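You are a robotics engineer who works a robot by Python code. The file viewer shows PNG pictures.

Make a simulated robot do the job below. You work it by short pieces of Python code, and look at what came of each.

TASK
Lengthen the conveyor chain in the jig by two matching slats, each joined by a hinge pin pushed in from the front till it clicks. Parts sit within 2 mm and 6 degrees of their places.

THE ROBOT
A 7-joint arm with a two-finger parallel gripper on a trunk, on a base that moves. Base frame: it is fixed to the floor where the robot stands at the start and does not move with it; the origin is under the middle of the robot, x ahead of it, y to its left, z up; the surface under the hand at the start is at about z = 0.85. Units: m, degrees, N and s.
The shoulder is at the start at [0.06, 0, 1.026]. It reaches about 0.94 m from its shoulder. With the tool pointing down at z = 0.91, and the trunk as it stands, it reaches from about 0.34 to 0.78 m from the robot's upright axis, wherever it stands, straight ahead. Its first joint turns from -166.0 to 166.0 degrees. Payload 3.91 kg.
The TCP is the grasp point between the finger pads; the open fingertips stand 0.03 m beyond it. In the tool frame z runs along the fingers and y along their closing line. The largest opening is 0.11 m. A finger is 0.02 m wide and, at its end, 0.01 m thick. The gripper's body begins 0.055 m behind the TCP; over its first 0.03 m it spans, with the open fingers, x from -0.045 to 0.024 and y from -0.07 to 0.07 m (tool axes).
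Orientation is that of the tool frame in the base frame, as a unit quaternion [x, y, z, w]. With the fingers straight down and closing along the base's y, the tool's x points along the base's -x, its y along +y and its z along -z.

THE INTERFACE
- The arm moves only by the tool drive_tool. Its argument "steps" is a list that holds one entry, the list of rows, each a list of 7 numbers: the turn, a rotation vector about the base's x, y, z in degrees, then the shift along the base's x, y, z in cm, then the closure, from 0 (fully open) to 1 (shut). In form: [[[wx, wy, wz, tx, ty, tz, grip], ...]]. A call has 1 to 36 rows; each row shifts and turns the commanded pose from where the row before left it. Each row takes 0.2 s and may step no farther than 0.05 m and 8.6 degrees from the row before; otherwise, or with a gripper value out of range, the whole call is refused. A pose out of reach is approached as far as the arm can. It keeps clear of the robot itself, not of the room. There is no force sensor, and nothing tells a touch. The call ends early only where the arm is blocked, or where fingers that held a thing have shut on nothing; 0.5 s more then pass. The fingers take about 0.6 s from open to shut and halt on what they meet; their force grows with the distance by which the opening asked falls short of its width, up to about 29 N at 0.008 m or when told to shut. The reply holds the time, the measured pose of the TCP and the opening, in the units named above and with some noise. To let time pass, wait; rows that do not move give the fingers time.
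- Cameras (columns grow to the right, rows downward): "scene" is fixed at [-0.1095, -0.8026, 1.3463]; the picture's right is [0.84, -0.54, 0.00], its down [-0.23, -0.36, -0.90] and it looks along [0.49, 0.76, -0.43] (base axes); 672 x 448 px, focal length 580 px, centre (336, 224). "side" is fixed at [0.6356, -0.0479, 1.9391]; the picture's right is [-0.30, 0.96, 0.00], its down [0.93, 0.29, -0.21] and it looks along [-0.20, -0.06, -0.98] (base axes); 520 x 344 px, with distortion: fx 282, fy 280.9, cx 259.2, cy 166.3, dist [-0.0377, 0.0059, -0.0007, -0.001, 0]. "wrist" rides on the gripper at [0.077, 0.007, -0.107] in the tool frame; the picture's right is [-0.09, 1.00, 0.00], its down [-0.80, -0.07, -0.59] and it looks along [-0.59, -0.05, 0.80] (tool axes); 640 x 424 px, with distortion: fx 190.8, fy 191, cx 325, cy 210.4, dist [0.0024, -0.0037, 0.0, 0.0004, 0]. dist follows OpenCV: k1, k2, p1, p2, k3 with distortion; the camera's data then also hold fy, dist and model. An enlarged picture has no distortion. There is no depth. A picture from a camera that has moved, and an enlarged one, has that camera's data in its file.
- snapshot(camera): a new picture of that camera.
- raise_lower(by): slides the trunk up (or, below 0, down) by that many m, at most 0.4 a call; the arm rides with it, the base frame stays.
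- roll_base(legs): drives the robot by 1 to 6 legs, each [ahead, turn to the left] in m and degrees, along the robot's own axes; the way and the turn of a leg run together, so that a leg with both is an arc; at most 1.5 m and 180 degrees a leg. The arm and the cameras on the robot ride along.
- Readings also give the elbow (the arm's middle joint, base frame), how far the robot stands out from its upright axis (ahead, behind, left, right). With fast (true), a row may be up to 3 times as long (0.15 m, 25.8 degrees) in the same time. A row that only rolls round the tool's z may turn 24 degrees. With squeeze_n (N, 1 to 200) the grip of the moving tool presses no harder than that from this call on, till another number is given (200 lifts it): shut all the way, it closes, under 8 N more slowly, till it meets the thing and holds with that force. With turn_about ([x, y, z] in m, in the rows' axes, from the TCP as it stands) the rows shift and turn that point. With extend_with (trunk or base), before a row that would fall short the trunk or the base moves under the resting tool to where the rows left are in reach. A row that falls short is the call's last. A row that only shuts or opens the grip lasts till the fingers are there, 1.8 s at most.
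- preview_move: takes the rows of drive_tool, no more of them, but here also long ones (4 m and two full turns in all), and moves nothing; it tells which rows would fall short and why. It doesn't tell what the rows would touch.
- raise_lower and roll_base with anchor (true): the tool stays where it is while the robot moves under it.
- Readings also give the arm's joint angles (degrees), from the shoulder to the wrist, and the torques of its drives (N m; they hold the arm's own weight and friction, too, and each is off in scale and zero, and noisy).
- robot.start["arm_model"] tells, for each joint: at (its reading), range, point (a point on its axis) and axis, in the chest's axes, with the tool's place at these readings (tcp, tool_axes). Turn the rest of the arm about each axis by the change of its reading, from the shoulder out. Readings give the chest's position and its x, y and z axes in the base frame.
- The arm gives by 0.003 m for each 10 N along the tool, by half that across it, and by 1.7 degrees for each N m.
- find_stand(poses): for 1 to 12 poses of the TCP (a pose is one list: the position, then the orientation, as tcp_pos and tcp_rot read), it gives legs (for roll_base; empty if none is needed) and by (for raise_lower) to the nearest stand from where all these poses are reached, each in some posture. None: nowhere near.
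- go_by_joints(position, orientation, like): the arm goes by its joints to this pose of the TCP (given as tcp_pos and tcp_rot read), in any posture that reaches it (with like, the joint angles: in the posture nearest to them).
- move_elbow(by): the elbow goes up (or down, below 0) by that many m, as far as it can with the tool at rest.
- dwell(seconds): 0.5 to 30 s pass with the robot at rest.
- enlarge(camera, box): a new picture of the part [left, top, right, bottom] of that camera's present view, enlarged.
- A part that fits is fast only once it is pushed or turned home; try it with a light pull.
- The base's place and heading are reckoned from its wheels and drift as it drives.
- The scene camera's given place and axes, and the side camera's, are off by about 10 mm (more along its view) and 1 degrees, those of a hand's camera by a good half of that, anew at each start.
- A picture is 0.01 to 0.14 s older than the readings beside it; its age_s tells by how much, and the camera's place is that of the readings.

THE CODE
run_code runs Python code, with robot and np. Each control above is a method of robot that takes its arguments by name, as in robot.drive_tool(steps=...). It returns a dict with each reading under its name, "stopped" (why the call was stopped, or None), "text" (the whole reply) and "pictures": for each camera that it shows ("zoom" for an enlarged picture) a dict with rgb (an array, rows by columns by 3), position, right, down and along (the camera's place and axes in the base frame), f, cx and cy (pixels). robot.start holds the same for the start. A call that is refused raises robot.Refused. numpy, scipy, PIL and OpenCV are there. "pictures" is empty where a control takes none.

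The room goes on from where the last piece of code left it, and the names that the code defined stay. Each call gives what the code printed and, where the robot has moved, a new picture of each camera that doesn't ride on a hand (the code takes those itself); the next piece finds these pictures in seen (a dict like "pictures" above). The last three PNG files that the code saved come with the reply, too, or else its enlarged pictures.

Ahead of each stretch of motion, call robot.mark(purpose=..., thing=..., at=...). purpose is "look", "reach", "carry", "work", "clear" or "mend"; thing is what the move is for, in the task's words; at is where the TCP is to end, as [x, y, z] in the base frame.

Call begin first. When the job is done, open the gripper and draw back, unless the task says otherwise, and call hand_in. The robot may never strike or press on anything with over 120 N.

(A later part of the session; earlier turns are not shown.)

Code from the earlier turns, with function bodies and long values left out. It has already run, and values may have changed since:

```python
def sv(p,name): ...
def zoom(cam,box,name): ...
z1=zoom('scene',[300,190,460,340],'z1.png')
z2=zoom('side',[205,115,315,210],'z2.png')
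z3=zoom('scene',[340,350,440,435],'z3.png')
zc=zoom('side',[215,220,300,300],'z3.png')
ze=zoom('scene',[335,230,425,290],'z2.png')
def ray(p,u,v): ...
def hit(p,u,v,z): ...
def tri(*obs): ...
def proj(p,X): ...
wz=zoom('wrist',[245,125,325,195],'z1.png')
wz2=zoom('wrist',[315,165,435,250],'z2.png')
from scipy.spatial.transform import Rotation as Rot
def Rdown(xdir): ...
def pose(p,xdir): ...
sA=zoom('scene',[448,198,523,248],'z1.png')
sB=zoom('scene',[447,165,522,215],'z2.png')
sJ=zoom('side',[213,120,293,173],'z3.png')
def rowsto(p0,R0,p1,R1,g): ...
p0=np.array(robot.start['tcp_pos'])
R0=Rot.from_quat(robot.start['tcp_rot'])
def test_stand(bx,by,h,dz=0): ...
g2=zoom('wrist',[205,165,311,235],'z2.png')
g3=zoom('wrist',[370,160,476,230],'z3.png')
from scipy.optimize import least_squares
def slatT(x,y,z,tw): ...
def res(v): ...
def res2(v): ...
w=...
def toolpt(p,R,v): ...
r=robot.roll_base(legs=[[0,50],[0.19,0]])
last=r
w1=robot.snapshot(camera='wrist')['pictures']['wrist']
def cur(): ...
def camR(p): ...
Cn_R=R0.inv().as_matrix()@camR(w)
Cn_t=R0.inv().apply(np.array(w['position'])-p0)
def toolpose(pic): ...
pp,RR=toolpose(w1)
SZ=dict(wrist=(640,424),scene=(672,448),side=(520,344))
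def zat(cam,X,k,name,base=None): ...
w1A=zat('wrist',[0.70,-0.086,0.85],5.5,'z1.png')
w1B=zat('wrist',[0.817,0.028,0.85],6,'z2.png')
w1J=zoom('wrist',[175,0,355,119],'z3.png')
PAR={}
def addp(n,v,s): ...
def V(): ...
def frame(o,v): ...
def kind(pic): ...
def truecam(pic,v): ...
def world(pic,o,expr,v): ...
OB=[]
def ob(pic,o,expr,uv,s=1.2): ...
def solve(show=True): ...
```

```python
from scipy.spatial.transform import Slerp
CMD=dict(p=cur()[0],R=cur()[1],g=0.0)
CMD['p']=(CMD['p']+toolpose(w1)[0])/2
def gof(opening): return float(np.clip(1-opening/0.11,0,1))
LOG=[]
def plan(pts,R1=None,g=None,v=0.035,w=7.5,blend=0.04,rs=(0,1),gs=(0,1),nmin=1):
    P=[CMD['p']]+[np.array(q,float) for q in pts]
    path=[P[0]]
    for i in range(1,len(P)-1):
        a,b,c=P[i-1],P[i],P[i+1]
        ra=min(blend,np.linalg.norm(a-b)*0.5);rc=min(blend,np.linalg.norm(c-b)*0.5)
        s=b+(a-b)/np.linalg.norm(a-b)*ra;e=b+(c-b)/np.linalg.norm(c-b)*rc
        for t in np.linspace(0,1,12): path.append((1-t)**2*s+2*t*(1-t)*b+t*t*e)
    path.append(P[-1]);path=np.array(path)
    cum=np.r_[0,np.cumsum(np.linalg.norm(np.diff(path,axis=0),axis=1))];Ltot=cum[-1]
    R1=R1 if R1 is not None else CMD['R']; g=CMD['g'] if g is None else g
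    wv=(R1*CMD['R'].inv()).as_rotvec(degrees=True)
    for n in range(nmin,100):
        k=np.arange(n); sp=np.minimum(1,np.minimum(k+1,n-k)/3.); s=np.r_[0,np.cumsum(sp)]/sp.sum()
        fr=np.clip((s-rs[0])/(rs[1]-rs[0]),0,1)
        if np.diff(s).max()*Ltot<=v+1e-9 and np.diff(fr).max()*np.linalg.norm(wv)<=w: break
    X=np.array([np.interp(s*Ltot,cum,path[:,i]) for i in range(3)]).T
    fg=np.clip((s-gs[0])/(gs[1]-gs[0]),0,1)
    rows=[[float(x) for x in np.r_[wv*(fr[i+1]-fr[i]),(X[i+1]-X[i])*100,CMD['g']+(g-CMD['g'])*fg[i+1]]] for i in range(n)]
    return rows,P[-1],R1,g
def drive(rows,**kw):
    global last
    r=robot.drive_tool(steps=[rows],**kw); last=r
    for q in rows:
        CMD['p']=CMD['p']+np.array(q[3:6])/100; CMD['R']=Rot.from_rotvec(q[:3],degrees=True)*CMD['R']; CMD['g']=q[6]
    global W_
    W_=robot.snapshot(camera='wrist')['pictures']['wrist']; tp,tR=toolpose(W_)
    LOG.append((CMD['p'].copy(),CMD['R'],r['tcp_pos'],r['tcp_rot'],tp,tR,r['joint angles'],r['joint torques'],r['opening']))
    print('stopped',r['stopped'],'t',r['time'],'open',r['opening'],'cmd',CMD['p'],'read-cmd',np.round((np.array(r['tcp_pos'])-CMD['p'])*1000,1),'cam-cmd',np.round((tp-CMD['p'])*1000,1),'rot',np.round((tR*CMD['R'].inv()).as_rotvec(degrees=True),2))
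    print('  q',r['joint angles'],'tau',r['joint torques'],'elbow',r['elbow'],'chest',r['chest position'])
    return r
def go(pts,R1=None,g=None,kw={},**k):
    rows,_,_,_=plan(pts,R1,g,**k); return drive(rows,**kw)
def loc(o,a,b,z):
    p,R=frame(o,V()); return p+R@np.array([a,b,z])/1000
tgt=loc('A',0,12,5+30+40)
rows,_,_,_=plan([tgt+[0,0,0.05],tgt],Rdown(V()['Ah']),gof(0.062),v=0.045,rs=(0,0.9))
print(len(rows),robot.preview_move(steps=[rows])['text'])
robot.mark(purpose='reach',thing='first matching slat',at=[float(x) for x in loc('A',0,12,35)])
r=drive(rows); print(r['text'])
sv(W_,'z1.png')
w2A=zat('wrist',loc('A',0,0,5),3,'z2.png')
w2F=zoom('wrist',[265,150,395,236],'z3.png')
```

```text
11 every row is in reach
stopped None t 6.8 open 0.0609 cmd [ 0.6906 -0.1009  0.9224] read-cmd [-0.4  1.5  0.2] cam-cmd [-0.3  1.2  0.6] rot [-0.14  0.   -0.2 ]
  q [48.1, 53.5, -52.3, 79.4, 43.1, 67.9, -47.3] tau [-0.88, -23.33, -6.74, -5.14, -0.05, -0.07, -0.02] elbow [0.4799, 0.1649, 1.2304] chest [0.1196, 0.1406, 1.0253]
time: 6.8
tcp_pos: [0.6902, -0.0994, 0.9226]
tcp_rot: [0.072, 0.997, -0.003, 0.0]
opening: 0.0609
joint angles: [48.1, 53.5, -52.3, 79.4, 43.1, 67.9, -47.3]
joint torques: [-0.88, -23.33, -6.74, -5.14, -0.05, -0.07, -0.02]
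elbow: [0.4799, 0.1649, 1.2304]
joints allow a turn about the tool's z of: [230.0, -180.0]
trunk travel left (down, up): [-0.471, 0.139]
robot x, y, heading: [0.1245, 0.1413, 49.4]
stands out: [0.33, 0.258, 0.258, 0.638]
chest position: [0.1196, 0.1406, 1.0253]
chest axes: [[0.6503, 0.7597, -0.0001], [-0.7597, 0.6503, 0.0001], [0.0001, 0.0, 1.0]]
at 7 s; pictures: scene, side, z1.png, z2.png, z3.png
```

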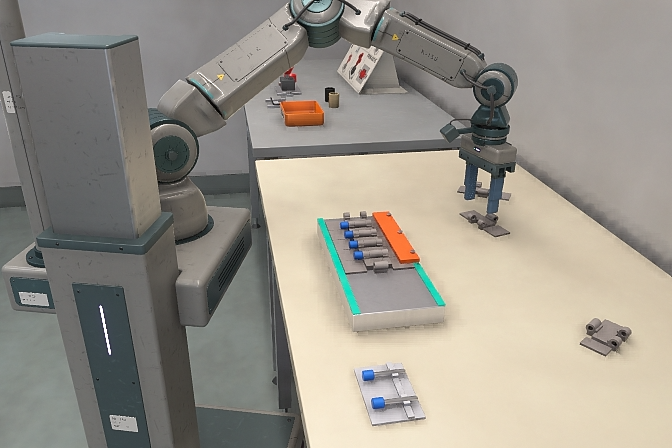

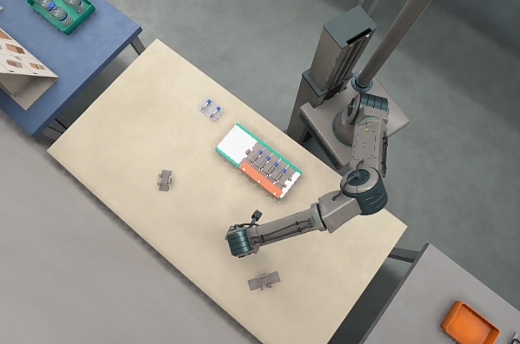

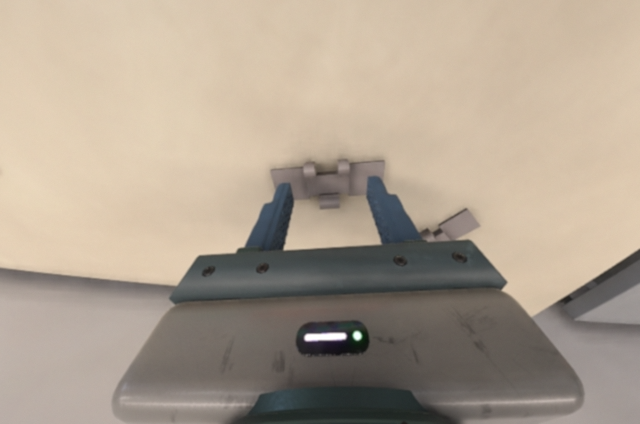

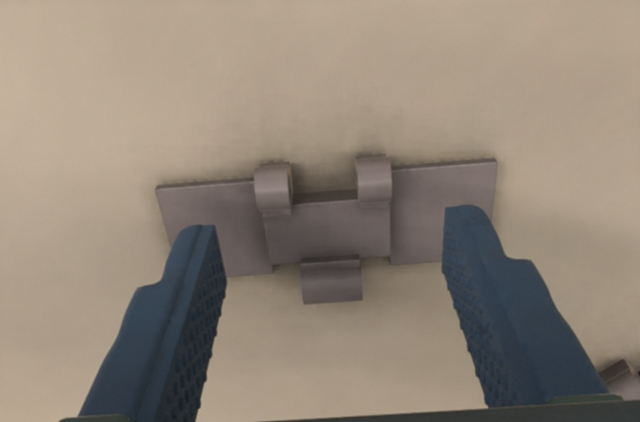

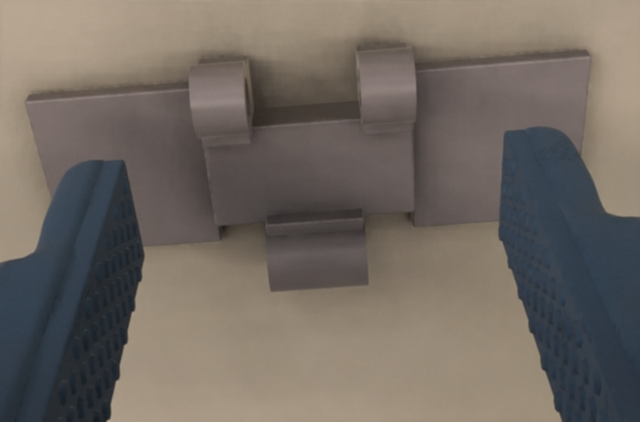

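```python
for e,uv in [('(-W,L,t)',(26,101)),('(W,L,t)',(591,55)),('(-c,-L,t)',(220,240)),('(c,-L,t)',(414,226)),('(-c,-bl,h)',(215,226)),('(c,-bl,h)',(414,211))]: ob(w2F,'A',e,uv)
w2F['tool']=toolpose(w2F)
for e,uv in [('(fw,-30.45-fo,fz)',(123,160)),('(-fw,-30.45-fo,fz)',(144,254)),('(fw,30.45+fo,fz)',(504,131)),('(-fw,30.45+fo,fz)',(499,229))]: ob(w2F,'T',e,uv,1.5)
solve()
s2A=zat('scene',loc('A',0,5,30),6,'z1.png')
v=V()
tp,tR=toolpose(W_)
for sy in (-1,1): print(proj(truecam(s2A,v),toolpt(tp,tR,[(0.0096,sy*0.0305,0.03),(-0.0096,sy*0.0305,0.03)])))
```

```text
wrtx=-3.51(0.24)  wrrx=0.20(0.10)  wrty=-1.71(0.42)  wrry=0.11(0.07)  wrtz=-2.78(0.90)  wrrz=-0.24(0.07)  sctx=-5.13(2.76)  scrx=-0.04(0.07)  scty=2.28(1.78)  scry=0.83(0.14)  sctz=-13.73(2.82)  scrz=-0.27(0.10)  sdtx=-6.95(9.15)  sdrx=-0.26(0.37)  sdty=-4.31(6.95)  sdry=-0.28(0.49)  sdtz=7.87(2.79)  sdrz=1.06(0.15)  drx=0.30(1.50)  dry=-0.41(2.10)  drh=0.77(0.26)  W=56.78(0.16)  L=18.36(0.10)  t=3.18(0.15)  c=21.46(0.11)  bl=11.19(0.23)  h=8.02(0.22)  za=12.13(0.20)  s=10.53(0.23)  s2=11.04(0.31)  kb=19.10(0.10)  zt=850.34(1.27)  Ax=703.93(0.64)  Ay=-103.57(0.19)  Ah=171.74(0.15)  Bx=820.78(0.98)  By=7.46(0.35)  Bh=33.39(0.22)  Jx=389.29(0.63)  Jy=-166.46(0.75)  Jh=67.41(0.16)  Jz=880.76(1.39)  fw=9.58(0.10)  fz=30.02(0.50)  fo=0.60(0.26)  ro=68.34(0.32)  ri=57.84(0.69)  rz=1.74(0.56)  b0=-128.37(0.60)  b1=191.10(0.78)  bx=63.11(0.34)  bo0=13.48(0.67)  bo1=88.13(0.80)  bo2=161.43(0.85)  bz=14.29(0.53)
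rms 0.6184122397063995
  big 25 sc B (-c,-bl,0) [241. 259.] [-3.5363 -0.5586]
[[300.1192 226.2739]
 [348.2743 216.3362]]
[[184.6957 157.2096]
 [231.5232 148.133 ]]
at 7 s; pictures: z1.png
```

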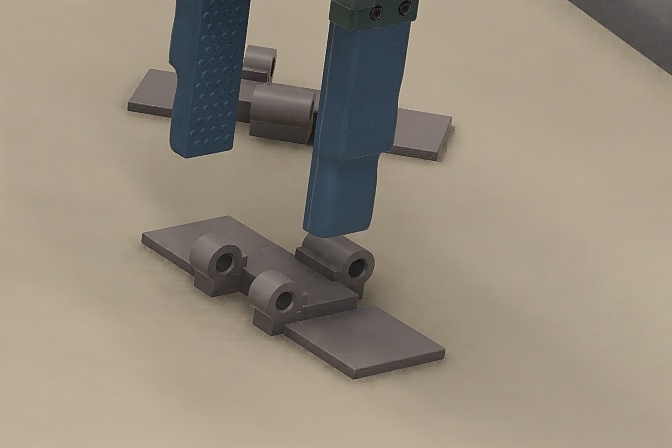

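```python
s2A['tool']=toolpose(W_)
ob(s2A,'T','(fw,30.45+fo,fz)',(188,158));ob(s2A,'T','(-fw,30.45+fo,fz)',(233,149));ob(s2A,'T','(fw,-30.45-fo,fz)',(303,228))
for e,uv in [('(W,L,t)',(141,235)),('(W,-L,t)',(228,216)),('(-W,L,t)',(355,369)),('(-W,-L,t)',(445,349)),('(-c,kb,za)',(285,301)),('(s2,kb,za)',(224,262)),('(-s,-kb,za)',(358,268))]: ob(s2A,'A',e,uv)
solve()
tgt=loc('A',0,12,35.3); err=toolpose(W_)[0]-CMD['p']; print(tgt,err)
r=go([tgt-err],Rdown(V()['Ah']+0.2),v=0.015)
w3F=zoom('wrist',[235,130,425,256],'z1.png')
s3A=zat('scene',loc('A',0,5,15),8,'z2.png')
```

```text
wrtx=-3.54(0.23)  wrrx=0.25(0.10)  wrty=-1.59(0.42)  wrry=0.13(0.07)  wrtz=-2.89(0.65)  wrrz=-0.28(0.07)  sctx=-4.29(2.70)  scrx=-0.04(0.07)  scty=2.07(1.48)  scry=0.79(0.14)  sctz=-12.22(2.43)  scrz=-0.32(0.09)  sdtx=-6.75(9.13)  sdrx=-0.24(0.37)  sdty=-4.14(6.93)  sdry=-0.29(0.49)  sdtz=9.18(2.70)  sdrz=1.00(0.15)  drx=-0.54(1.39)  dry=-0.26(2.07)  drh=0.75(0.26)  W=56.66(0.11)  L=18.31(0.09)  t=3.18(0.15)  c=21.39(0.10)  bl=11.22(0.23)  h=8.03(0.22)  za=12.05(0.19)  s=10.49(0.22)  s2=11.09(0.28)  kb=19.09(0.09)  zt=851.03(0.60)  Ax=703.39(0.24)  Ay=-103.41(0.13)  Ah=171.81(0.14)  Bx=819.88(0.58)  By=7.55(0.35)  Bh=33.47(0.22)  Jx=389.34(0.62)  Jy=-166.53(0.72)  Jh=67.47(0.16)  Jz=881.30(0.81)  fw=9.57(0.09)  fz=30.02(0.50)  fo=0.62(0.17)  ro=68.22(0.29)  ri=57.76(0.68)  rz=1.73(0.55)  b0=-128.13(0.55)  b1=190.91(0.70)  bx=63.01(0.33)  bo0=13.49(0.67)  bo1=88.03(0.78)  bo2=161.26(0.81)  bz=14.25(0.52)
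rms 0.6424196795231735
  big 25 sc B (-c,-bl,0) [241. 259.] [-3.4758 -0.4418]
  big 91 sc T (fw,30.45+fo,fz) [188. 158.] [-3.0019 -0.0067]
[ 0.6915 -0.1017  0.8863] [-0.0003  0.0012  0.0006]
stopped None t 8.0 open 0.0609 cmd [ 0.6919 -0.1029  0.8858] read-cmd [ 0.3  0.5 -0.6] cam-cmd [-0.3  0.1 -2.2] rot [-0.08  0.02  0.08]
  q [49.5, 56.2, -49.9, 80.1, 44.6, 64.3, -48.7] tau [-0.06, -23.39, -6.59, -5.56, 0.02, 0.03, 0.02] elbow [0.4862, 0.1597, 1.2181] chest [0.1197, 0.1405, 1.0253]
at 8 s; pictures: scene, side, z1.png, z2.png
```

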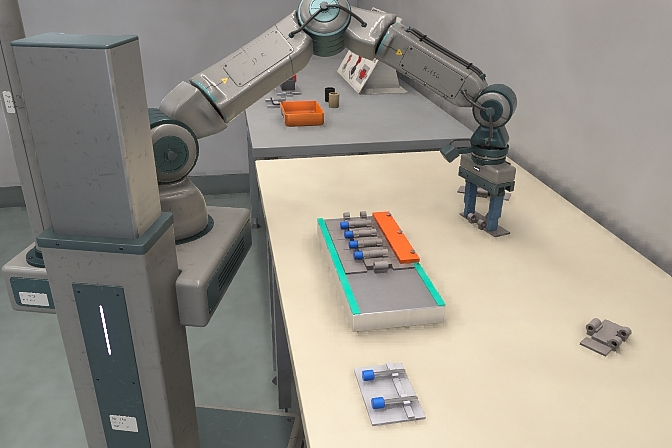

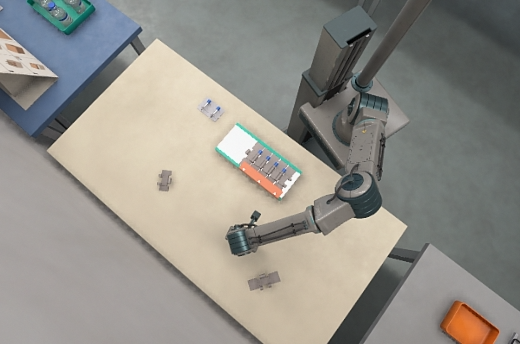

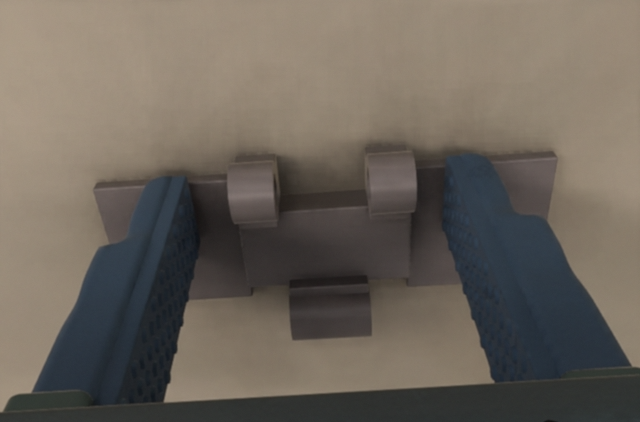

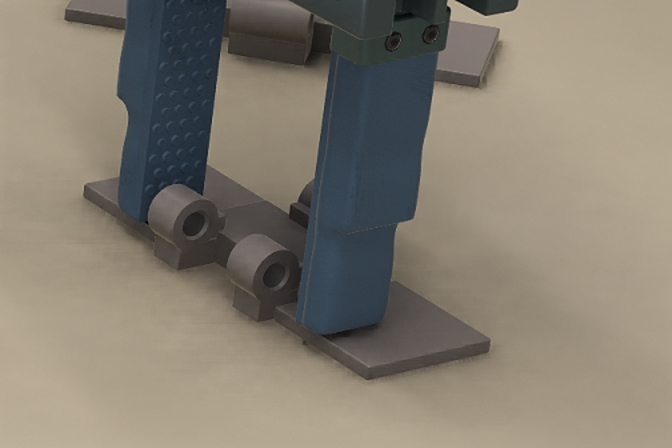

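```python
Cn_t=np.array([0.0770,0.0070,-0.1070])
STOP={}
def newstop(name,i=-1):
    cp,cR,rp,rq,_,tR,*_=LOG[i]
    tp=LOG[i][4]
    p=(np.array(rp)+tp+cp)/3; R=Rot.concatenate([cR,Rot.from_quat(rq),tR]).mean()
    STOP[name]=(p,R)
    for a in 'xyz': addp(name+'t'+a,0,0.5); addp(name+'r'+a,0,0.12)
def stoppose(name,v=None):
    v=v or V(); p,R=STOP[name]
    return p+np.array([v[name+'t'+a] for a in 'xyz'])/1000, Rot.from_rotvec([v[name+'r'+a] for a in 'xyz'],degrees=True)*R
def truecam(pic,v):
    k=kind(pic); R=camR(pic); p=np.array(pic['position'],float)
    if k=='wr' and 'stop' in pic:
        tp,tR=stoppose(pic['stop'],v); p=tp+tR.apply(Cn_t); R=tR.as_matrix()@Cn_R
    p=p+R@np.array([v[k+'t'+a] for a in 'xyz'])/1000
    R=R@Rot.from_rotvec([v[k+'r'+a] for a in 'xyz'],degrees=True).as_matrix()
    q=dict(pic); q.update(position=p,right=R[:,0],down=R[:,1],along=R[:,2]); return q
HELD={}
def heldframe(o,v):
    # object frame in the tool frame
    return np.array([v[o+a] for a in 'xyz'])/1000, (Rot.from_rotvec([v[o+'r'+a] for a in 'xyz'],degrees=True)*HELD[o]).as_matrix()
def world(pic,o,expr,v):
    P=np.array(eval(expr,{'np':np},v),float)/1000
    if o in HELD:
        p,R=heldframe(o,v); P=p+R@P; o='T'
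    if o=='T':
        p,R=stoppose(pic['stop'],v) if 'stop' in pic else toolpose(pic); return p+R.apply(P)
    p,R=frame(o,v); X=p+R@P
    if pic.get('old'): X=Rot.from_euler('z',v['drh'],degrees=True).apply(X)+np.array([v['drx'],v['dry'],0])/1000
    return X
newstop('S2',0);newstop('S3',1)
for g in (w2F,w2A,s2A): g['stop']='S2'
for g in (w3F,s3A): g['stop']='S3'
for e,uv in [('(-W,L,t)',(94,188)),('(W,L,t)',(558,156)),('(-c,-L,t)',(252,295)),('(c,-L,t)',(408,286)),('(-c,-bl,h)',(248,287)),('(c,-bl,h)',(409,276))]: ob(w3F,'A',e,uv,1)
for e,uv in [('(fw,-30.45-fo,fz)',(185,176)),('(-fw,-30.45-fo,fz)',(200,241)),('(fw,30.45+fo,fz)',(447,157)),('(-fw,30.45+fo,fz)',(442,224))]: ob(w3F,'T',e,uv,1.2)
ob(s3A,'T','(fw,-30.45-fo,fz)',(296,321),2)
for e,uv in [('(W,L,t)',(84,186)),('(-W,L,t)',(369,367)),('(-W,-L,t)',(490,340)),('(-c,kb,za)',(275,275)),('(s2,kb,za)',(196,224))]: ob(s3A,'A',e,uv,1.5)
solve()
def inobj(o,X):
    p,R=frame(o,V()); return (np.atleast_2d(X)-p)@R*1000
tp,tR=stoppose('S3'); print(tp-CMD['p'],inobj('A',toolpt(tp,tR,[(0,0,0.03),(0,.0305,.03),(0,-.0305,.03)])))
```

```text
wrtx=-3.92(0.24)  wrrx=0.33(0.10)  wrty=-1.49(0.42)  wrry=0.22(0.08)  wrtz=-2.54(0.59)  wrrz=-0.24(0.07)  sctx=-3.21(2.60)  scrx=-0.05(0.07)  scty=2.67(1.50)  scry=0.72(0.13)  sctz=-12.37(2.53)  scrz=-0.30(0.09)  sdtx=-6.62(9.11)  sdrx=-0.18(0.37)  sdty=-2.94(6.90)  sdry=-0.30(0.49)  sdtz=10.07(2.76)  sdrz=0.96(0.15)  drx=-0.15(1.38)  dry=0.60(2.05)  drh=0.72(0.26)  W=56.67(0.12)  L=18.29(0.08)  t=3.15(0.14)  c=21.41(0.09)  bl=11.28(0.19)  h=8.05(0.21)  za=12.06(0.18)  s=10.50(0.22)  s2=10.94(0.26)  kb=19.11(0.09)  zt=850.02(0.71)  Ax=703.09(0.43)  Ay=-103.33(0.38)  Ah=171.84(0.14)  Bx=819.44(0.73)  By=7.69(0.48)  Bh=33.47(0.21)  Jx=389.15(0.63)  Jy=-166.71(0.76)  Jh=67.50(0.16)  Jz=880.52(0.88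)  fw=9.55(0.08)  fz=30.01(0.50)  fo=0.67(0.14)  ro=68.25(0.29)  ri=57.81(0.68)  rz=1.69(0.55)  b0=-128.20(0.56)  b1=191.07(0.71)  bx=63.04(0.33)  bo0=13.53(0.67)  bo1=88.06(0.78)  bo2=161.36(0.81)  bz=14.19(0.52)  S2tx=-0.32(0.38)  S2rx=0.07(0.12)  S2ty=0.21(0.37)  S2ry=0.09(0.12)  S2tz=-0.64(0.43)  S2rz=-0.05(0.11)  S3tx=-0.27(0.38)  S3rx=-0.03(0.12)  S3ty=-0.38(0.38)  S3ry=0.02(0.12)  S3tz=0.04(0.40)  S3rz=-0.00(0.10)
rms 0.6123205897968007
  big 25 sc B (-c,-bl,0) [241. 259.] [-3.6013 -0.4036]
  big 91 sc T (fw,30.45+fo,fz) [188. 158.] [-2.822  -0.1529]
[-0.0002 -0.0002 -0.0009] [[ -1.4045  11.4047   4.8777]
 [ 29.0952  11.5228   4.8266]
 [-31.9042  11.2865   4.9287]]
at 8 s; pictures: none, as the robot has not moved
```

```python
a_=frame('A',V())[1][:,0]
r=drive([[0,0,0,float(a_[0]*0.1),float(a_[1]*0.1),0,gof(0.05)],[0,0,0,0,0,0,gof(0.04)],[0,0,0,0,0,0,1.0]])
w4F=zoom('wrist',[235,130,425,256],'z1.png')
```

```text
stopped None t 9.3 open 0.0419 cmd [ 0.692  -0.1019  0.8858] read-cmd [-1.3  1.1 -0.9] cam-cmd [ 0.  -0.9 -1.7] rot [-0.08  0.06  0.12]
  q [49.0, 56.4, -50.8, 80.2, 45.3, 64.8, -49.0] tau [-0.96, -23.02, -7.06, -5.21, -0.1, -0.12, 0.03] elbow [0.4917, 0.1571, 1.214] chest [0.1212, 0.1408, 1.0248]
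at 9 s; pictures: scene, side, z1.png
```

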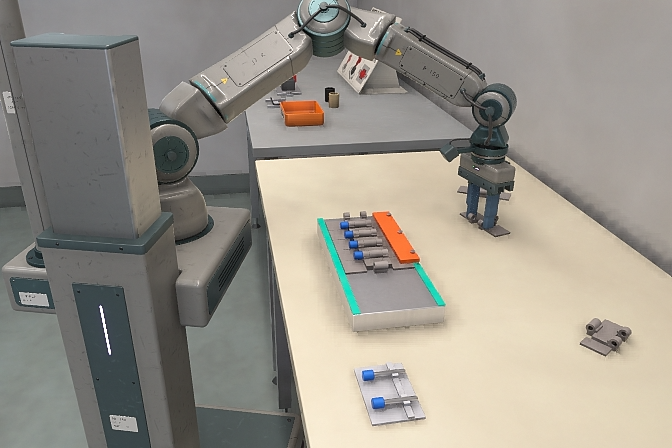

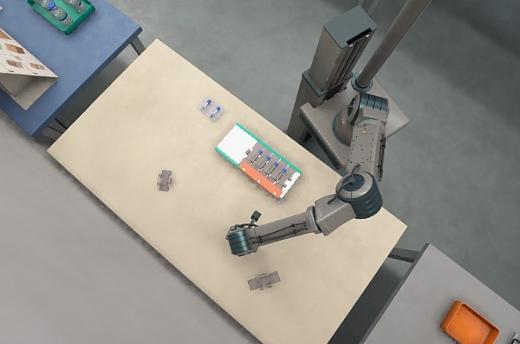

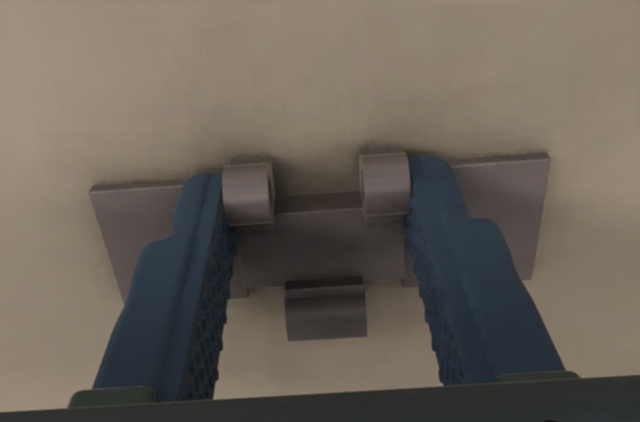

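```python
v=V()
place=loc('J',0,-2*v['kb']+11.4,35)
hov=place+[0,0,0.023]
robot.mark(purpose='carry',thing='first matching slat',at=[float(x) for x in place])
up=CMD['p'].copy(); up[2]=0.975
rows,_,_,_=plan([up,[hov[0],hov[1],0.975],hov],Rdown(v['Jh']),v=0.035,rs=(0.08,0.92),w=8.4,blend=0.05)
print(len(rows),robot.preview_move(steps=[rows])['text'])
r=drive(rows)
w5F=zoom('wrist',[235,110,425,236],'z1.png')
w5G=zoom('wrist',[277,140,383,210],'z2.png')
s5=zat('scene',loc('J',0,-20,20),6,'z3.png')
```

```text
17 every row is in reach
stopped stopped in row 9: the held thing left the tool; the commanded pose is now the measured one t 11.4 open 0.0 cmd [ 0.3789 -0.1915  0.9385] read-cmd [171.9  46.9  38.1] cam-cmd [171.2  49.2  36.6] rot [ 0.1  -0.29 50.47]
  q [44.0, 46.1, -69.8, 98.6, 46.4, 69.6, -14.6] tau [-0.91, -17.0, -6.81, -5.42, -0.05, 0.09, 0.03] elbow [0.4462, 0.1807, 1.2781] chest [0.12, 0.1404, 1.0264]
at 11 s; pictures: scene, side, z1.png, z2.png, z3.png
```

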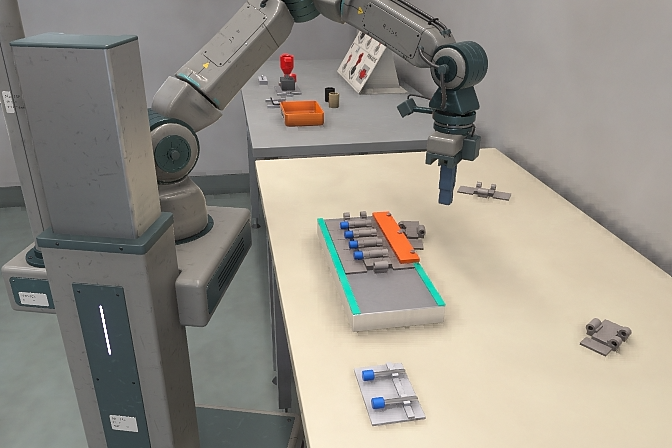

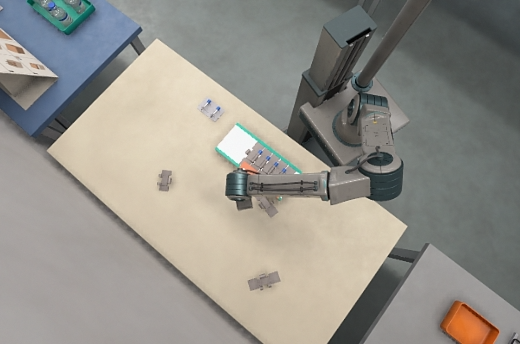

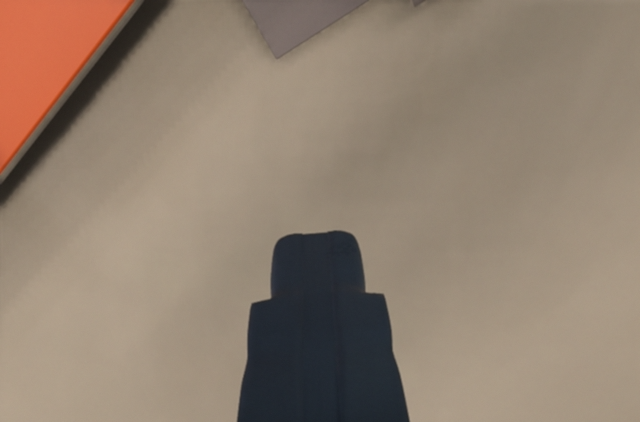

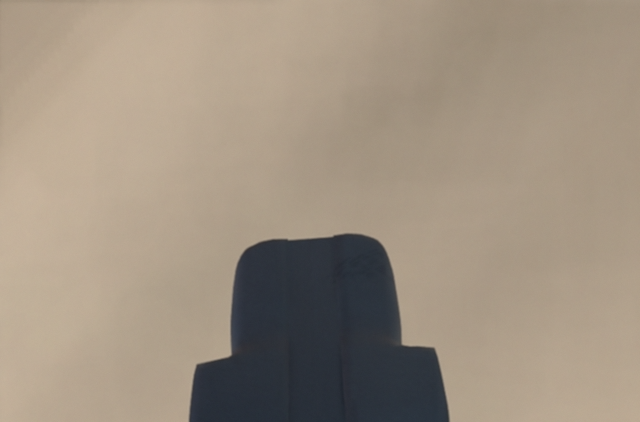

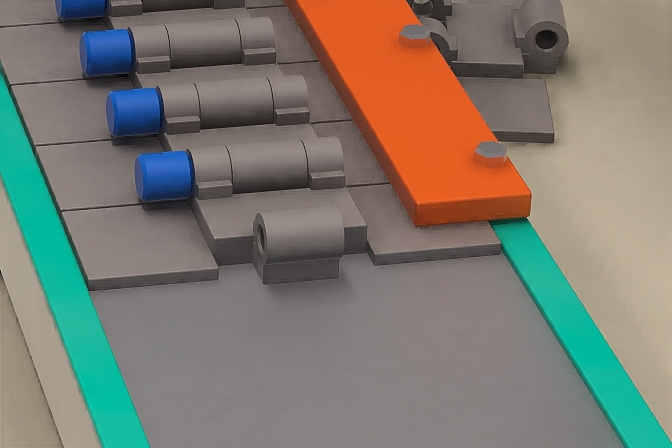

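```python
print(last['text'])
tp,tR=toolpose(W_)
CMD['p']=(tp+np.array(last['tcp_pos']))/2; CMD['R']=Rot.concatenate([tR,Rot.from_quat(last['tcp_rot'])]).mean()
LOG[-1]=(CMD['p'].copy(),CMD['R'])+LOG[-1][2:]
print(np.round(rows,2))
sv(W_,'z1.png')
w5A=zat('wrist',[0.56,-0.05,0.855],3.5,'z2.png')
s5A=zat('scene',[0.55,-0.07,0.89],5,'z3.png')
```

```text
time: 11.4
tcp_pos: [0.5508, -0.1446, 0.9766]
tcp_rot: [0.516, 0.857, 0.001, 0.001]
opening: 0.0
joint angles: [44.0, 46.1, -69.8, 98.6, 46.4, 69.6, -14.6]
joint torques: [-0.91, -17.0, -6.81, -5.42, -0.05, 0.09, 0.03]
elbow: [0.4462, 0.1807, 1.2781]
joints allow a turn about the tool's z of: [200.0, -240.0]
trunk travel left (down, up): [-0.471, 0.139]
robot x, y, heading: [0.1245, 0.1413, 49.4]
stands out: [0.322, 0.258, 0.258, 0.565]
chest position: [0.12, 0.1404, 1.0264]
chest axes: [[0.6503, 0.7596, 0.0004], [-0.7596, 0.6503, 0.0], [-0.0003, -0.0003, 1.0]]
stopped in row 9: the held thing left the tool; the commanded pose is now the measured one
[[ 0.    0.   -0.    0.    0.    0.94  1.  ]
 [ 0.    0.   -0.    0.    0.    1.88  1.  ]
 [ 0.    0.   -6.64 -0.11 -0.03  2.81  1.  ]
 [ 0.    0.   -8.29 -1.33 -0.38  2.37  1.  ]
 [ 0.    0.   -8.29 -2.54 -0.73  0.88  1.  ]
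 [ 0.    0.   -8.29 -2.71 -0.78  0.04  1.  ]
 [ 0.    0.   -8.29 -2.71 -0.78  0.    1.  ]
 [ 0.    0.   -8.29 -2.71 -0.78  0.    1.  ]
 [ 0.    0.   -8.29 -2.71 -0.78  0.    1.  ]
 [ 0.    0.   -8.29 -2.71 -0.78  0.    1.  ]
 [ 0.    0.   -8.29 -2.71 -0.78  0.    1.  ]
 [ 0.    0.   -8.29 -2.71 -0.78  0.    1.  ]
 [ 0.    0.   -8.29 -2.71 -0.78  0.    1.  ]
 [ 0.    0.   -8.29 -2.71 -0.78 -0.09  1.  ]
 [ 0.    0.   -6.64 -2.54 -0.73 -0.85  1.  ]
 [ 0.    0.   -0.   -0.38 -0.11 -1.77  1.  ]
 [ 0.    0.   -0.    0.    0.   -0.94  1.  ]]
at 11 s; pictures: z1.png, z2.png, z3.png
```

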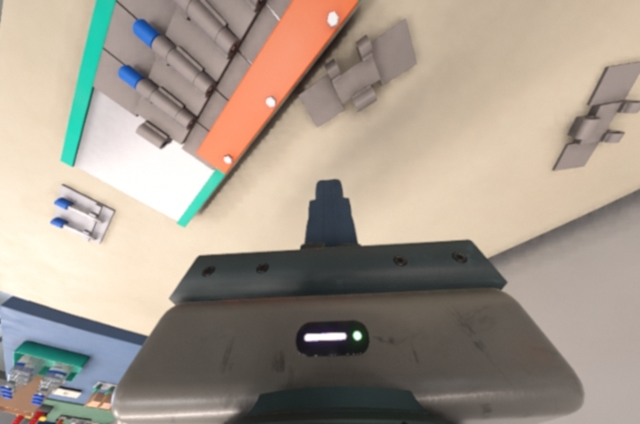

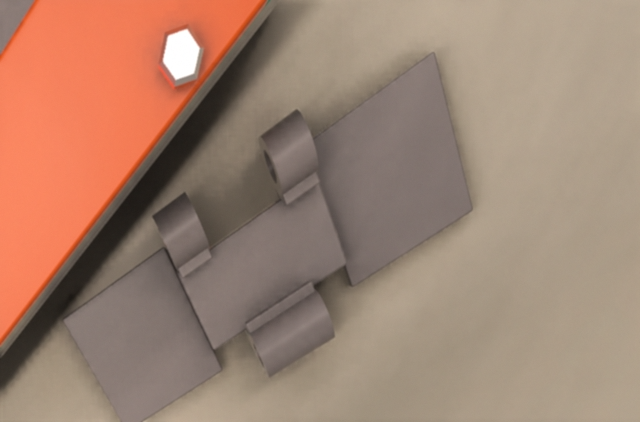

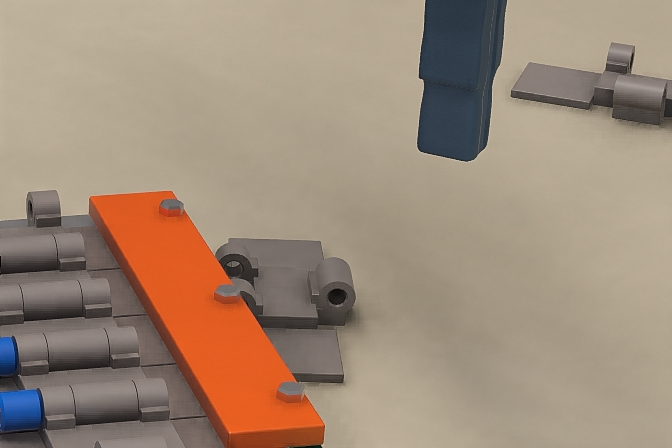

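```python
newstop('S5')
w5A=zoom('wrist',[270,12,450,131],'z1.png')
w5J=zoom('wrist',[55,60,235,179],'z2.png')
w5H=zoom('wrist',[30,178,136,248],'z3.png')
for g in (w5A,w5J,w5H,s5,s5A,w5G): g['stop']='S5'
```

```text
at 11 s; pictures: z1.png, z2.png, z3.png
```

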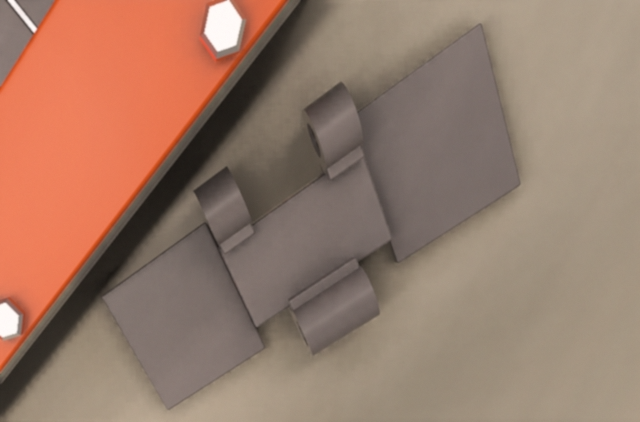

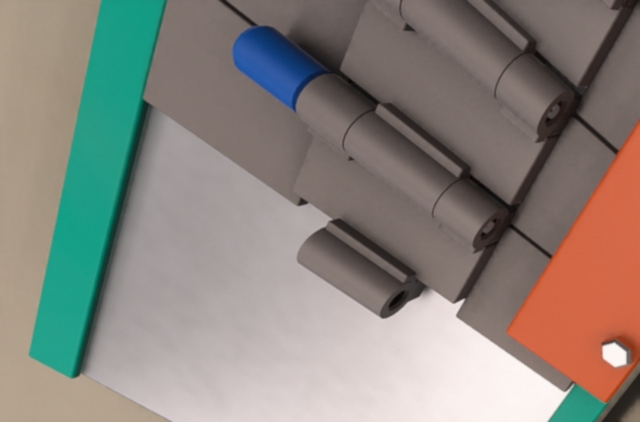

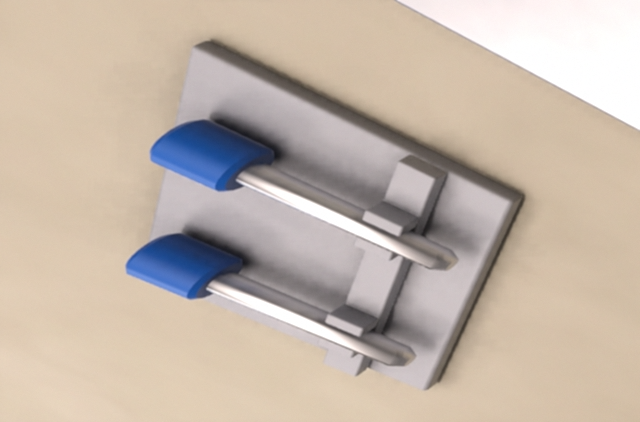

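```python
for o,(x,y,h) in dict(C=(535,-100,145),H=(235,-405,68)).items():
    addp(o+'x',x,100);addp(o+'y',y,100);addp(o+'h',h,20)
for e,uv in [('(-W,L,t)',(103,298)),('(W,L,t)',(481,23)),('(W,-L,t)',(521,185)),('(-W,-L,t)',(168,409)),('(-c,-L,t)',(263,349)),('(c,-L,t)',(398,262))]: ob(w5A,'C',e,uv,1)
for e,uv in [('(W,L,t)',(230,238)),('(W,-L,t)',(321,241)),('(-W,-L,t)',(343,374)),('(-s,-kb,za)',(337,296)),('(s2,kb,za)',(234,265))]: ob(s5A,'C',e,uv,1.5)
for e,uv in [('(-W,-L,t)',(144,100)),('(-c,-L,t)',(299,205)),('(c,-L,t)',(456,316)),('(W,-L,t)',(564,391)),('(s,-kb,za)',(397,301)),('(c,kb,za)',(488,229)),('(c,3*kb,za)',(554,112)),('(bx,bo0,bz)',(616,353)),('(-ro,b0,rz)',(29,355))]: ob(w5J,'J',e,uv,1.3)
ob(w5A,'J','(bx,bo2,bz)',(223,26),1.5)
for e,uv in [('(-W,-L,t)',(89,279)),('(-c,-L,t)',(218,267)),('(c,-L,t)',(375,253)),('(W,-L,t)',(500,243)),('(-s,-kb,za)',(261,237)),('(bx,bo0,bz)',(491,150)),('(bx,bo1,bz)',(414,32))]: ob(s5,'J',e,uv,1.3)
# pin cradle plate
for n,val,s in (('ha',32,5),('hb',50,5),('ht',3,2)): addp(n,val,s)
for pic,e,uv in [(z3,'(-ha,hb,ht)',(145,96)),(z3,'(ha,hb,ht)',(396,68)),(z3,'(ha,-hb,ht)',(524,354)),(z3,'(-ha,-hb,ht)',(242,390)),(z3,'(-ha,-hb,0)',(243,402)),(z3,'(ha,-hb,0)',(523,365)),
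  (wz,'(-ha,hb,ht)',(473,186)),(wz,'(ha,hb,ht)',(432,348)),(wz,'(ha,-hb,ht)',(159,277)),(wz,'(-ha,-hb,ht)',(177,101)),
  (w5H,'(-ha,hb,ht)',(195,45)),(w5H,'(ha,hb,ht)',(515,201)),(w5H,'(ha,-hb,ht)',(426,390)),(w5H,'(-ha,hb,0)',(211,40)),(w5H,'(ha,hb,0)',(525,194))]: ob(pic,'H',e,uv,1.8)
solve()
print(inobj('J',[loc('C',-45,27,0),loc('C',-57,18.3,0),loc('C',0,17,0)]))
print('clamp back edge',inobj('J',[hit(truecam(w5A,V()),*uv,V()['Jz']/1000+0.011) for uv in [(281,0),(0,368)]]))
print('clamp front corner',inobj('J',[hit(truecam(w5J,V()),*uv,V()['Jz']/1000+0.011) for uv in [(507,334),(604,401)]]))
```

```text
wrtx=-3.96(0.21)  wrrx=0.37(0.08)  wrty=-1.39(0.39)  wrry=0.23(0.07)  wrtz=-2.37(0.56)  wrrz=-0.24(0.06)  sctx=-2.25(2.01)  scrx=-0.07(0.06)  scty=2.89(1.20)  scry=0.68(0.11)  sctz=-12.01(2.03)  scrz=-0.41(0.07)  sdtx=-6.37(9.02)  sdrx=-0.15(0.34)  sdty=-1.81(6.51)  sdry=-0.32(0.48)  sdtz=12.29(2.31)  sdrz=0.92(0.13)  drx=-0.81(1.13)  dry=0.24(1.25)  drh=0.76(0.13)  W=56.61(0.11)  L=18.23(0.07)  t=3.17(0.14)  c=21.42(0.07)  bl=11.28(0.19)  h=8.07(0.21)  za=12.11(0.17)  s=10.52(0.16)  s2=10.98(0.26)  kb=19.08(0.07)  zt=849.96(0.68)  Ax=702.97(0.41)  Ay=-103.29(0.33)  Ah=171.92(0.12)  Bx=819.05(0.66)  By=7.79(0.45)  Bh=33.59(0.20)  Jx=389.76(0.42)  Jy=-166.33(0.50)  Jh=67.64(0.11)  Jz=879.79(0.69)  fw=9.53(0.08)  fz=30.01(0.50)  fo=0.62(0.13)  ro=68.48(0.25)  ri=57.77(0.66)  rz=2.06(0.37)  b0=-128.33(0.45)  b1=190.51(0.54)  bx=63.09(0.20)  bo0=13.21(0.34)  bo1=87.27(0.48)  bo2=160.67(0.45)  bz=14.37(0.29)  S2tx=-0.40(0.36)  S2rx=0.05(0.11)  S2ty=0.25(0.33)  S2ry=0.09(0.12)  S2tz=-0.74(0.39)  S2rz=-0.03(0.10)  S3tx=-0.35(0.37)  S3rx=-0.04(0.12)  S3ty=-0.34(0.33)  S3ry=0.03(0.12)  S3tz=-0.03(0.37)  S3rz=0.02(0.10)  S5tx=0.03(0.34)  S5rx=0.03(0.09)  S5ty=-0.24(0.38)  S5ry=-0.02(0.08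)  S5tz=0.10(0.36)  S5rz=-0.06(0.07)  Cx=547.06(0.35)  Cy=-66.29(0.35)  Ch=143.77(0.16)  Hx=243.30(0.81)  Hy=-385.39(0.83)  Hh=67.59(0.17)  ha=32.09(0.13)  hb=49.56(0.21)  ht=3.18(0.28)
rms 0.6391880633311305
  big 25 sc B (-c,-bl,0) [241. 259.] [-3.6557 -0.3855]
  big 121 wr C (-c,-L,t) [263. 349.] [ 2.2124 -1.2143]
[[ 70.4181 115.1373 -29.8277]
 [ 75.9867 101.4011 -29.8277]
 [ 90.9173 156.4263 -29.8277]]
clamp back edge [[ 68.3028 172.096   11.    ]
 [ 68.6243  76.0798  11.    ]]
clamp front corner [[36.9572 -6.7286 11.    ]
 [68.0988 -6.0905 11.    ]]
at 11 s; pictures: none, as the robot has not moved
```

```python
def drive(rows,**kw):
    global last,W_
    r=robot.drive_tool(steps=[rows],**kw); last=r
    for q in rows:
        CMD['p']=CMD['p']+np.array(q[3:6])/100; CMD['R']=Rot.from_rotvec(q[:3],degrees=True)*CMD['R']; CMD['g']=q[6]
    W_=robot.snapshot(camera='wrist')['pictures']['wrist']; tp,tR=toolpose(W_)
    if r['stopped'] and 'measured one' in r['stopped']:
        CMD['p']=(tp+np.array(r['tcp_pos']))/2; CMD['R']=Rot.concatenate([tR,Rot.from_quat(r['tcp_rot'])]).mean()
    LOG.append((CMD['p'].copy(),CMD['R'],r['tcp_pos'],r['tcp_rot'],tp,tR,r['joint angles'],r['joint torques'],r['opening']))
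    print('stopped',r['stopped'],'t',r['time'],'open',r['opening'],'cmd',CMD['p'],'read-cmd',np.round((np.array(r['tcp_pos'])-CMD['p'])*1000,1),'cam-cmd',np.round((tp-CMD['p'])*1000,1),'rot',np.round((tR*CMD['R'].inv()).as_rotvec(degrees=True),2))
    print('  q',r['joint angles'],'tau',r['joint torques'],'elbow',r['elbow'],'chest',r['chest position'])
    return r
tgt=loc('C',0,14,35.4)
robot.mark(purpose='mend',thing='first matching slat',at=[float(x) for x in tgt])
r=go([tgt+[0,0,0.065],tgt],Rdown(V()['Ch']),gof(0.054),v=0.022,rs=(0,0.6),gs=(0,0.5),blend=0.03)
newstop('S6')
w6F=zoom('wrist',[235,110,425,236],'z1.png'); w6F['stop']='S6'
w6G=zoom('wrist',[277,145,383,215],'z2.png'); w6G['stop']='S6'
s6=zat('scene',loc('C',0,5,25),6,'z3.png'); s6['stop']='S6'
```

```text
stopped None t 13.7 open 0.0538 cmd [ 0.5358 -0.058   0.8854] read-cmd [ 0.2 -1.1  1.8] cam-cmd [ 0.5  0.1 -0.3] rot [-0.25  0.02  0.02]
  q [36.6, 43.0, -60.2, 115.8, 49.1, 51.1, -38.6] tau [-0.91, -16.58, -6.18, -4.34, -0.03, -0.04, 0.05] elbow [0.432, 0.2162, 1.2899] chest [0.121, 0.1405, 1.0242]
at 14 s; pictures: scene, side, z1.png, z2.png, z3.png
```

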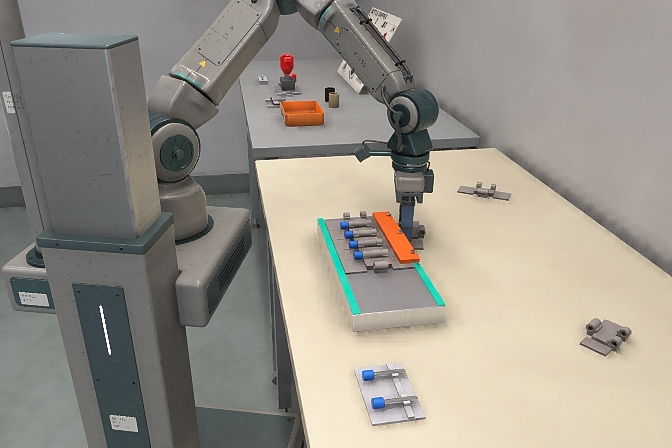

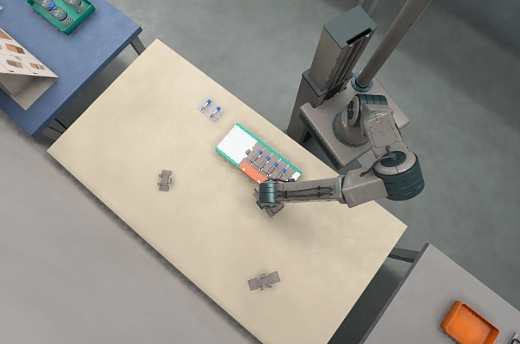

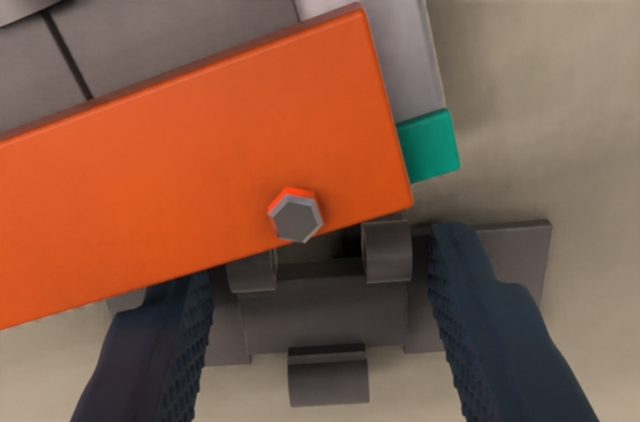

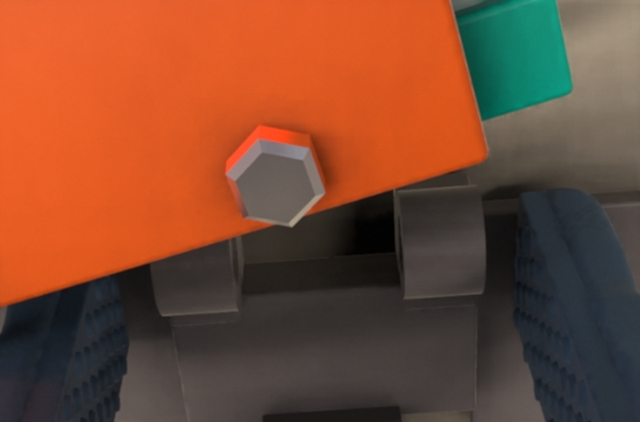

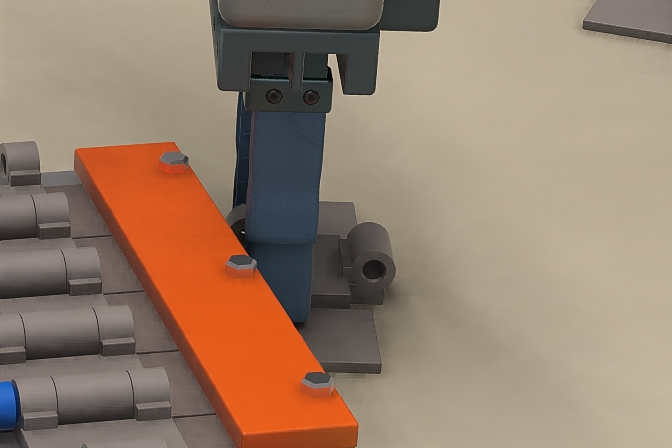

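```python
r=drive([[0,0,0,0,0,0,gof(0.046)],[0,0,0,0,0,0,gof(0.039)],[0,0,0,0,0,0,gof(0.030)]])
w7F=zoom('wrist',[235,110,425,236],'z1.png')
aJ=frame('J',V())[1][:,0]; bJ=frame('J',V())[1][:,1]
r=go([CMD['p']+aJ*0.005+[0,0,0.015]],v=0.007)
w8F=zoom('wrist',[235,110,425,236],'z2.png')
s8=zat('scene',loc('C',0,5,25),6,'z3.png')
```

```text
stopped None t 15.0 open 0.0416 cmd [ 0.5358 -0.058   0.8854] read-cmd [ 0.5 -1.1  1.6] cam-cmd [ 0.9  0.1 -0.5] rot [-0.18 -0.03  0.05]
  q [36.7, 43.0, -60.1, 115.7, 49.1, 51.1, -38.7] tau [-0.54, -16.28, -6.38, -4.64, -0.02, 0.0, 0.05] elbow [0.432, 0.2162, 1.2899] chest [0.121, 0.1406, 1.0242]
stopped None t 16.2 open 0.0416 cmd [ 0.5404 -0.0599  0.9004] read-cmd [-0.2 -0.2 -0.5] cam-cmd [-0.9 -0.2 -0.6] rot [-0.23 -0.   -0.04]
  q [36.0, 42.1, -61.5, 114.4, 47.2, 53.0, -37.0] tau [-0.63, -16.16, -6.57, -4.96, -0.1, 0.04, 0.06] elbow [0.4273, 0.2152, 1.2942] chest [0.1211, 0.1406, 1.0242]
at 16 s; pictures: scene, side, z1.png, z2.png, z3.png
```

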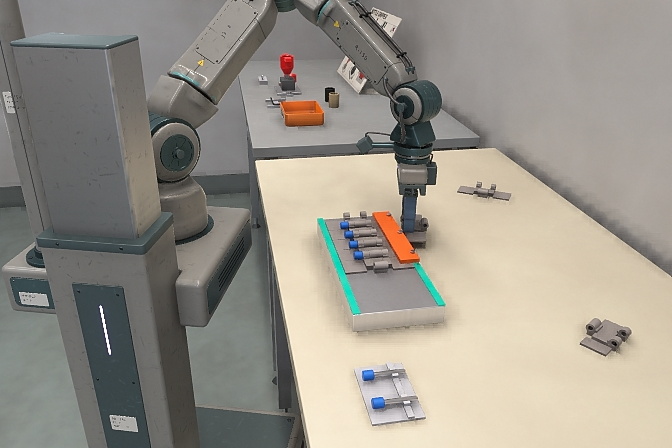

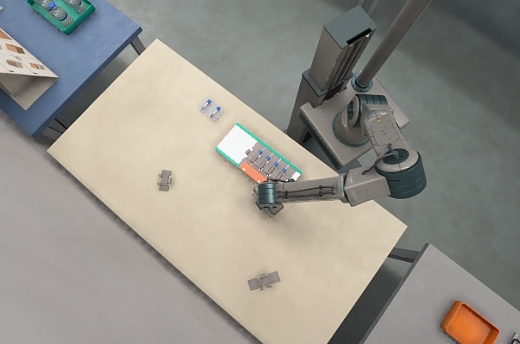

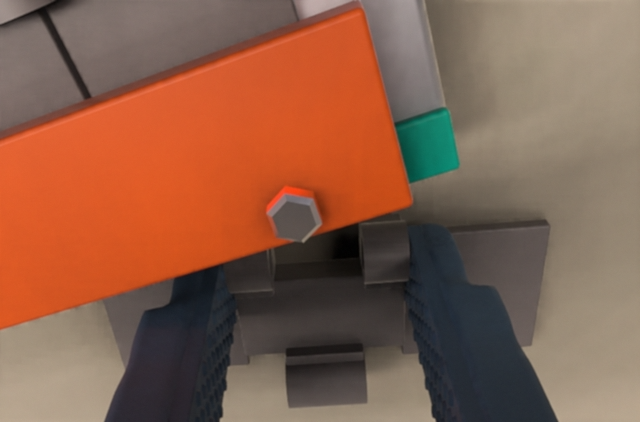

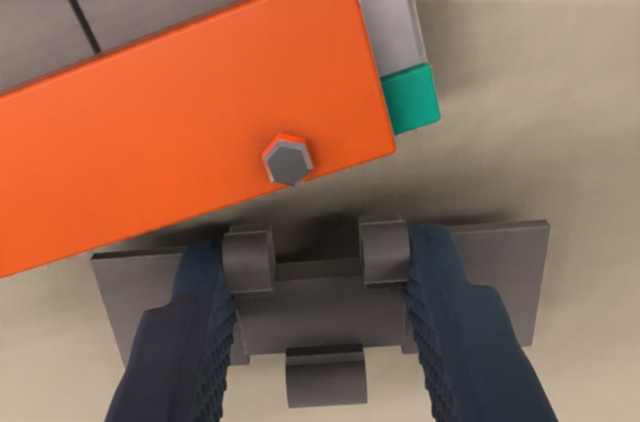

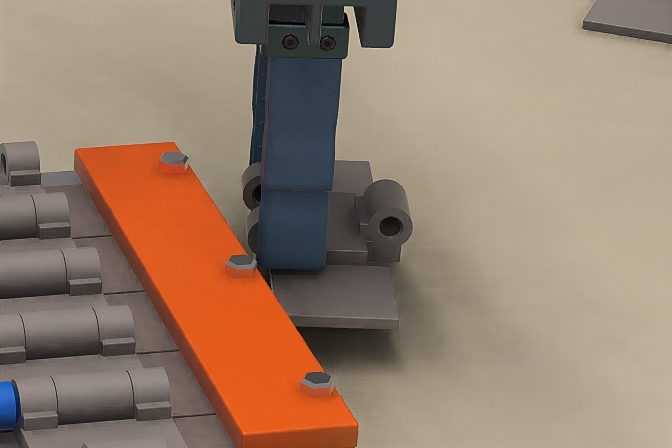

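```python
v=V()
place=loc('J',0,-2*v['kb']+13.3,35.6)
hov=place+[0,0,0.022]
robot.mark(purpose='carry',thing='first matching slat',at=[float(x) for x in place])
up=CMD['p'].copy(); up[2]=0.952
rows,_,_,_=plan([up,hov+aJ*0.01+[0,0,0.014],hov],Rdown(v['Jh']),v=0.02,rs=(0.17,0.92),w=7,blend=0.018)
print(len(rows),robot.preview_move(steps=[rows])['text'])
r=drive(rows)
newstop('S9')
w9F=zoom('wrist',[235,110,425,236],'z1.png')
w9G=zoom('wrist',[277,140,383,210],'z2.png')
s9=zat('scene',loc('J',0,-25,20),6,'z3.png')
for g in (w9F,w9G,s9): g['stop']='S9'
```

```text
17 every row is in reach
stopped None t 19.9 open 0.0416 cmd [ 0.3803 -0.1893  0.9374] read-cmd [-1.5  0.9  0.1] cam-cmd [ 0.   1.1 -1.1] rot [-0.31 -0.16 -0.33]
  q [52.7, 48.7, -78.8, 116.5, 54.5, 64.6, 5.3] tau [-0.62, -15.83, -7.95, -4.38, 0.03, 0.0, -0.02] elbow [0.4458, 0.1325, 1.2692] chest [0.1204, 0.1404, 1.0257]
at 20 s; pictures: scene, side, z1.png, z2.png, z3.png
```

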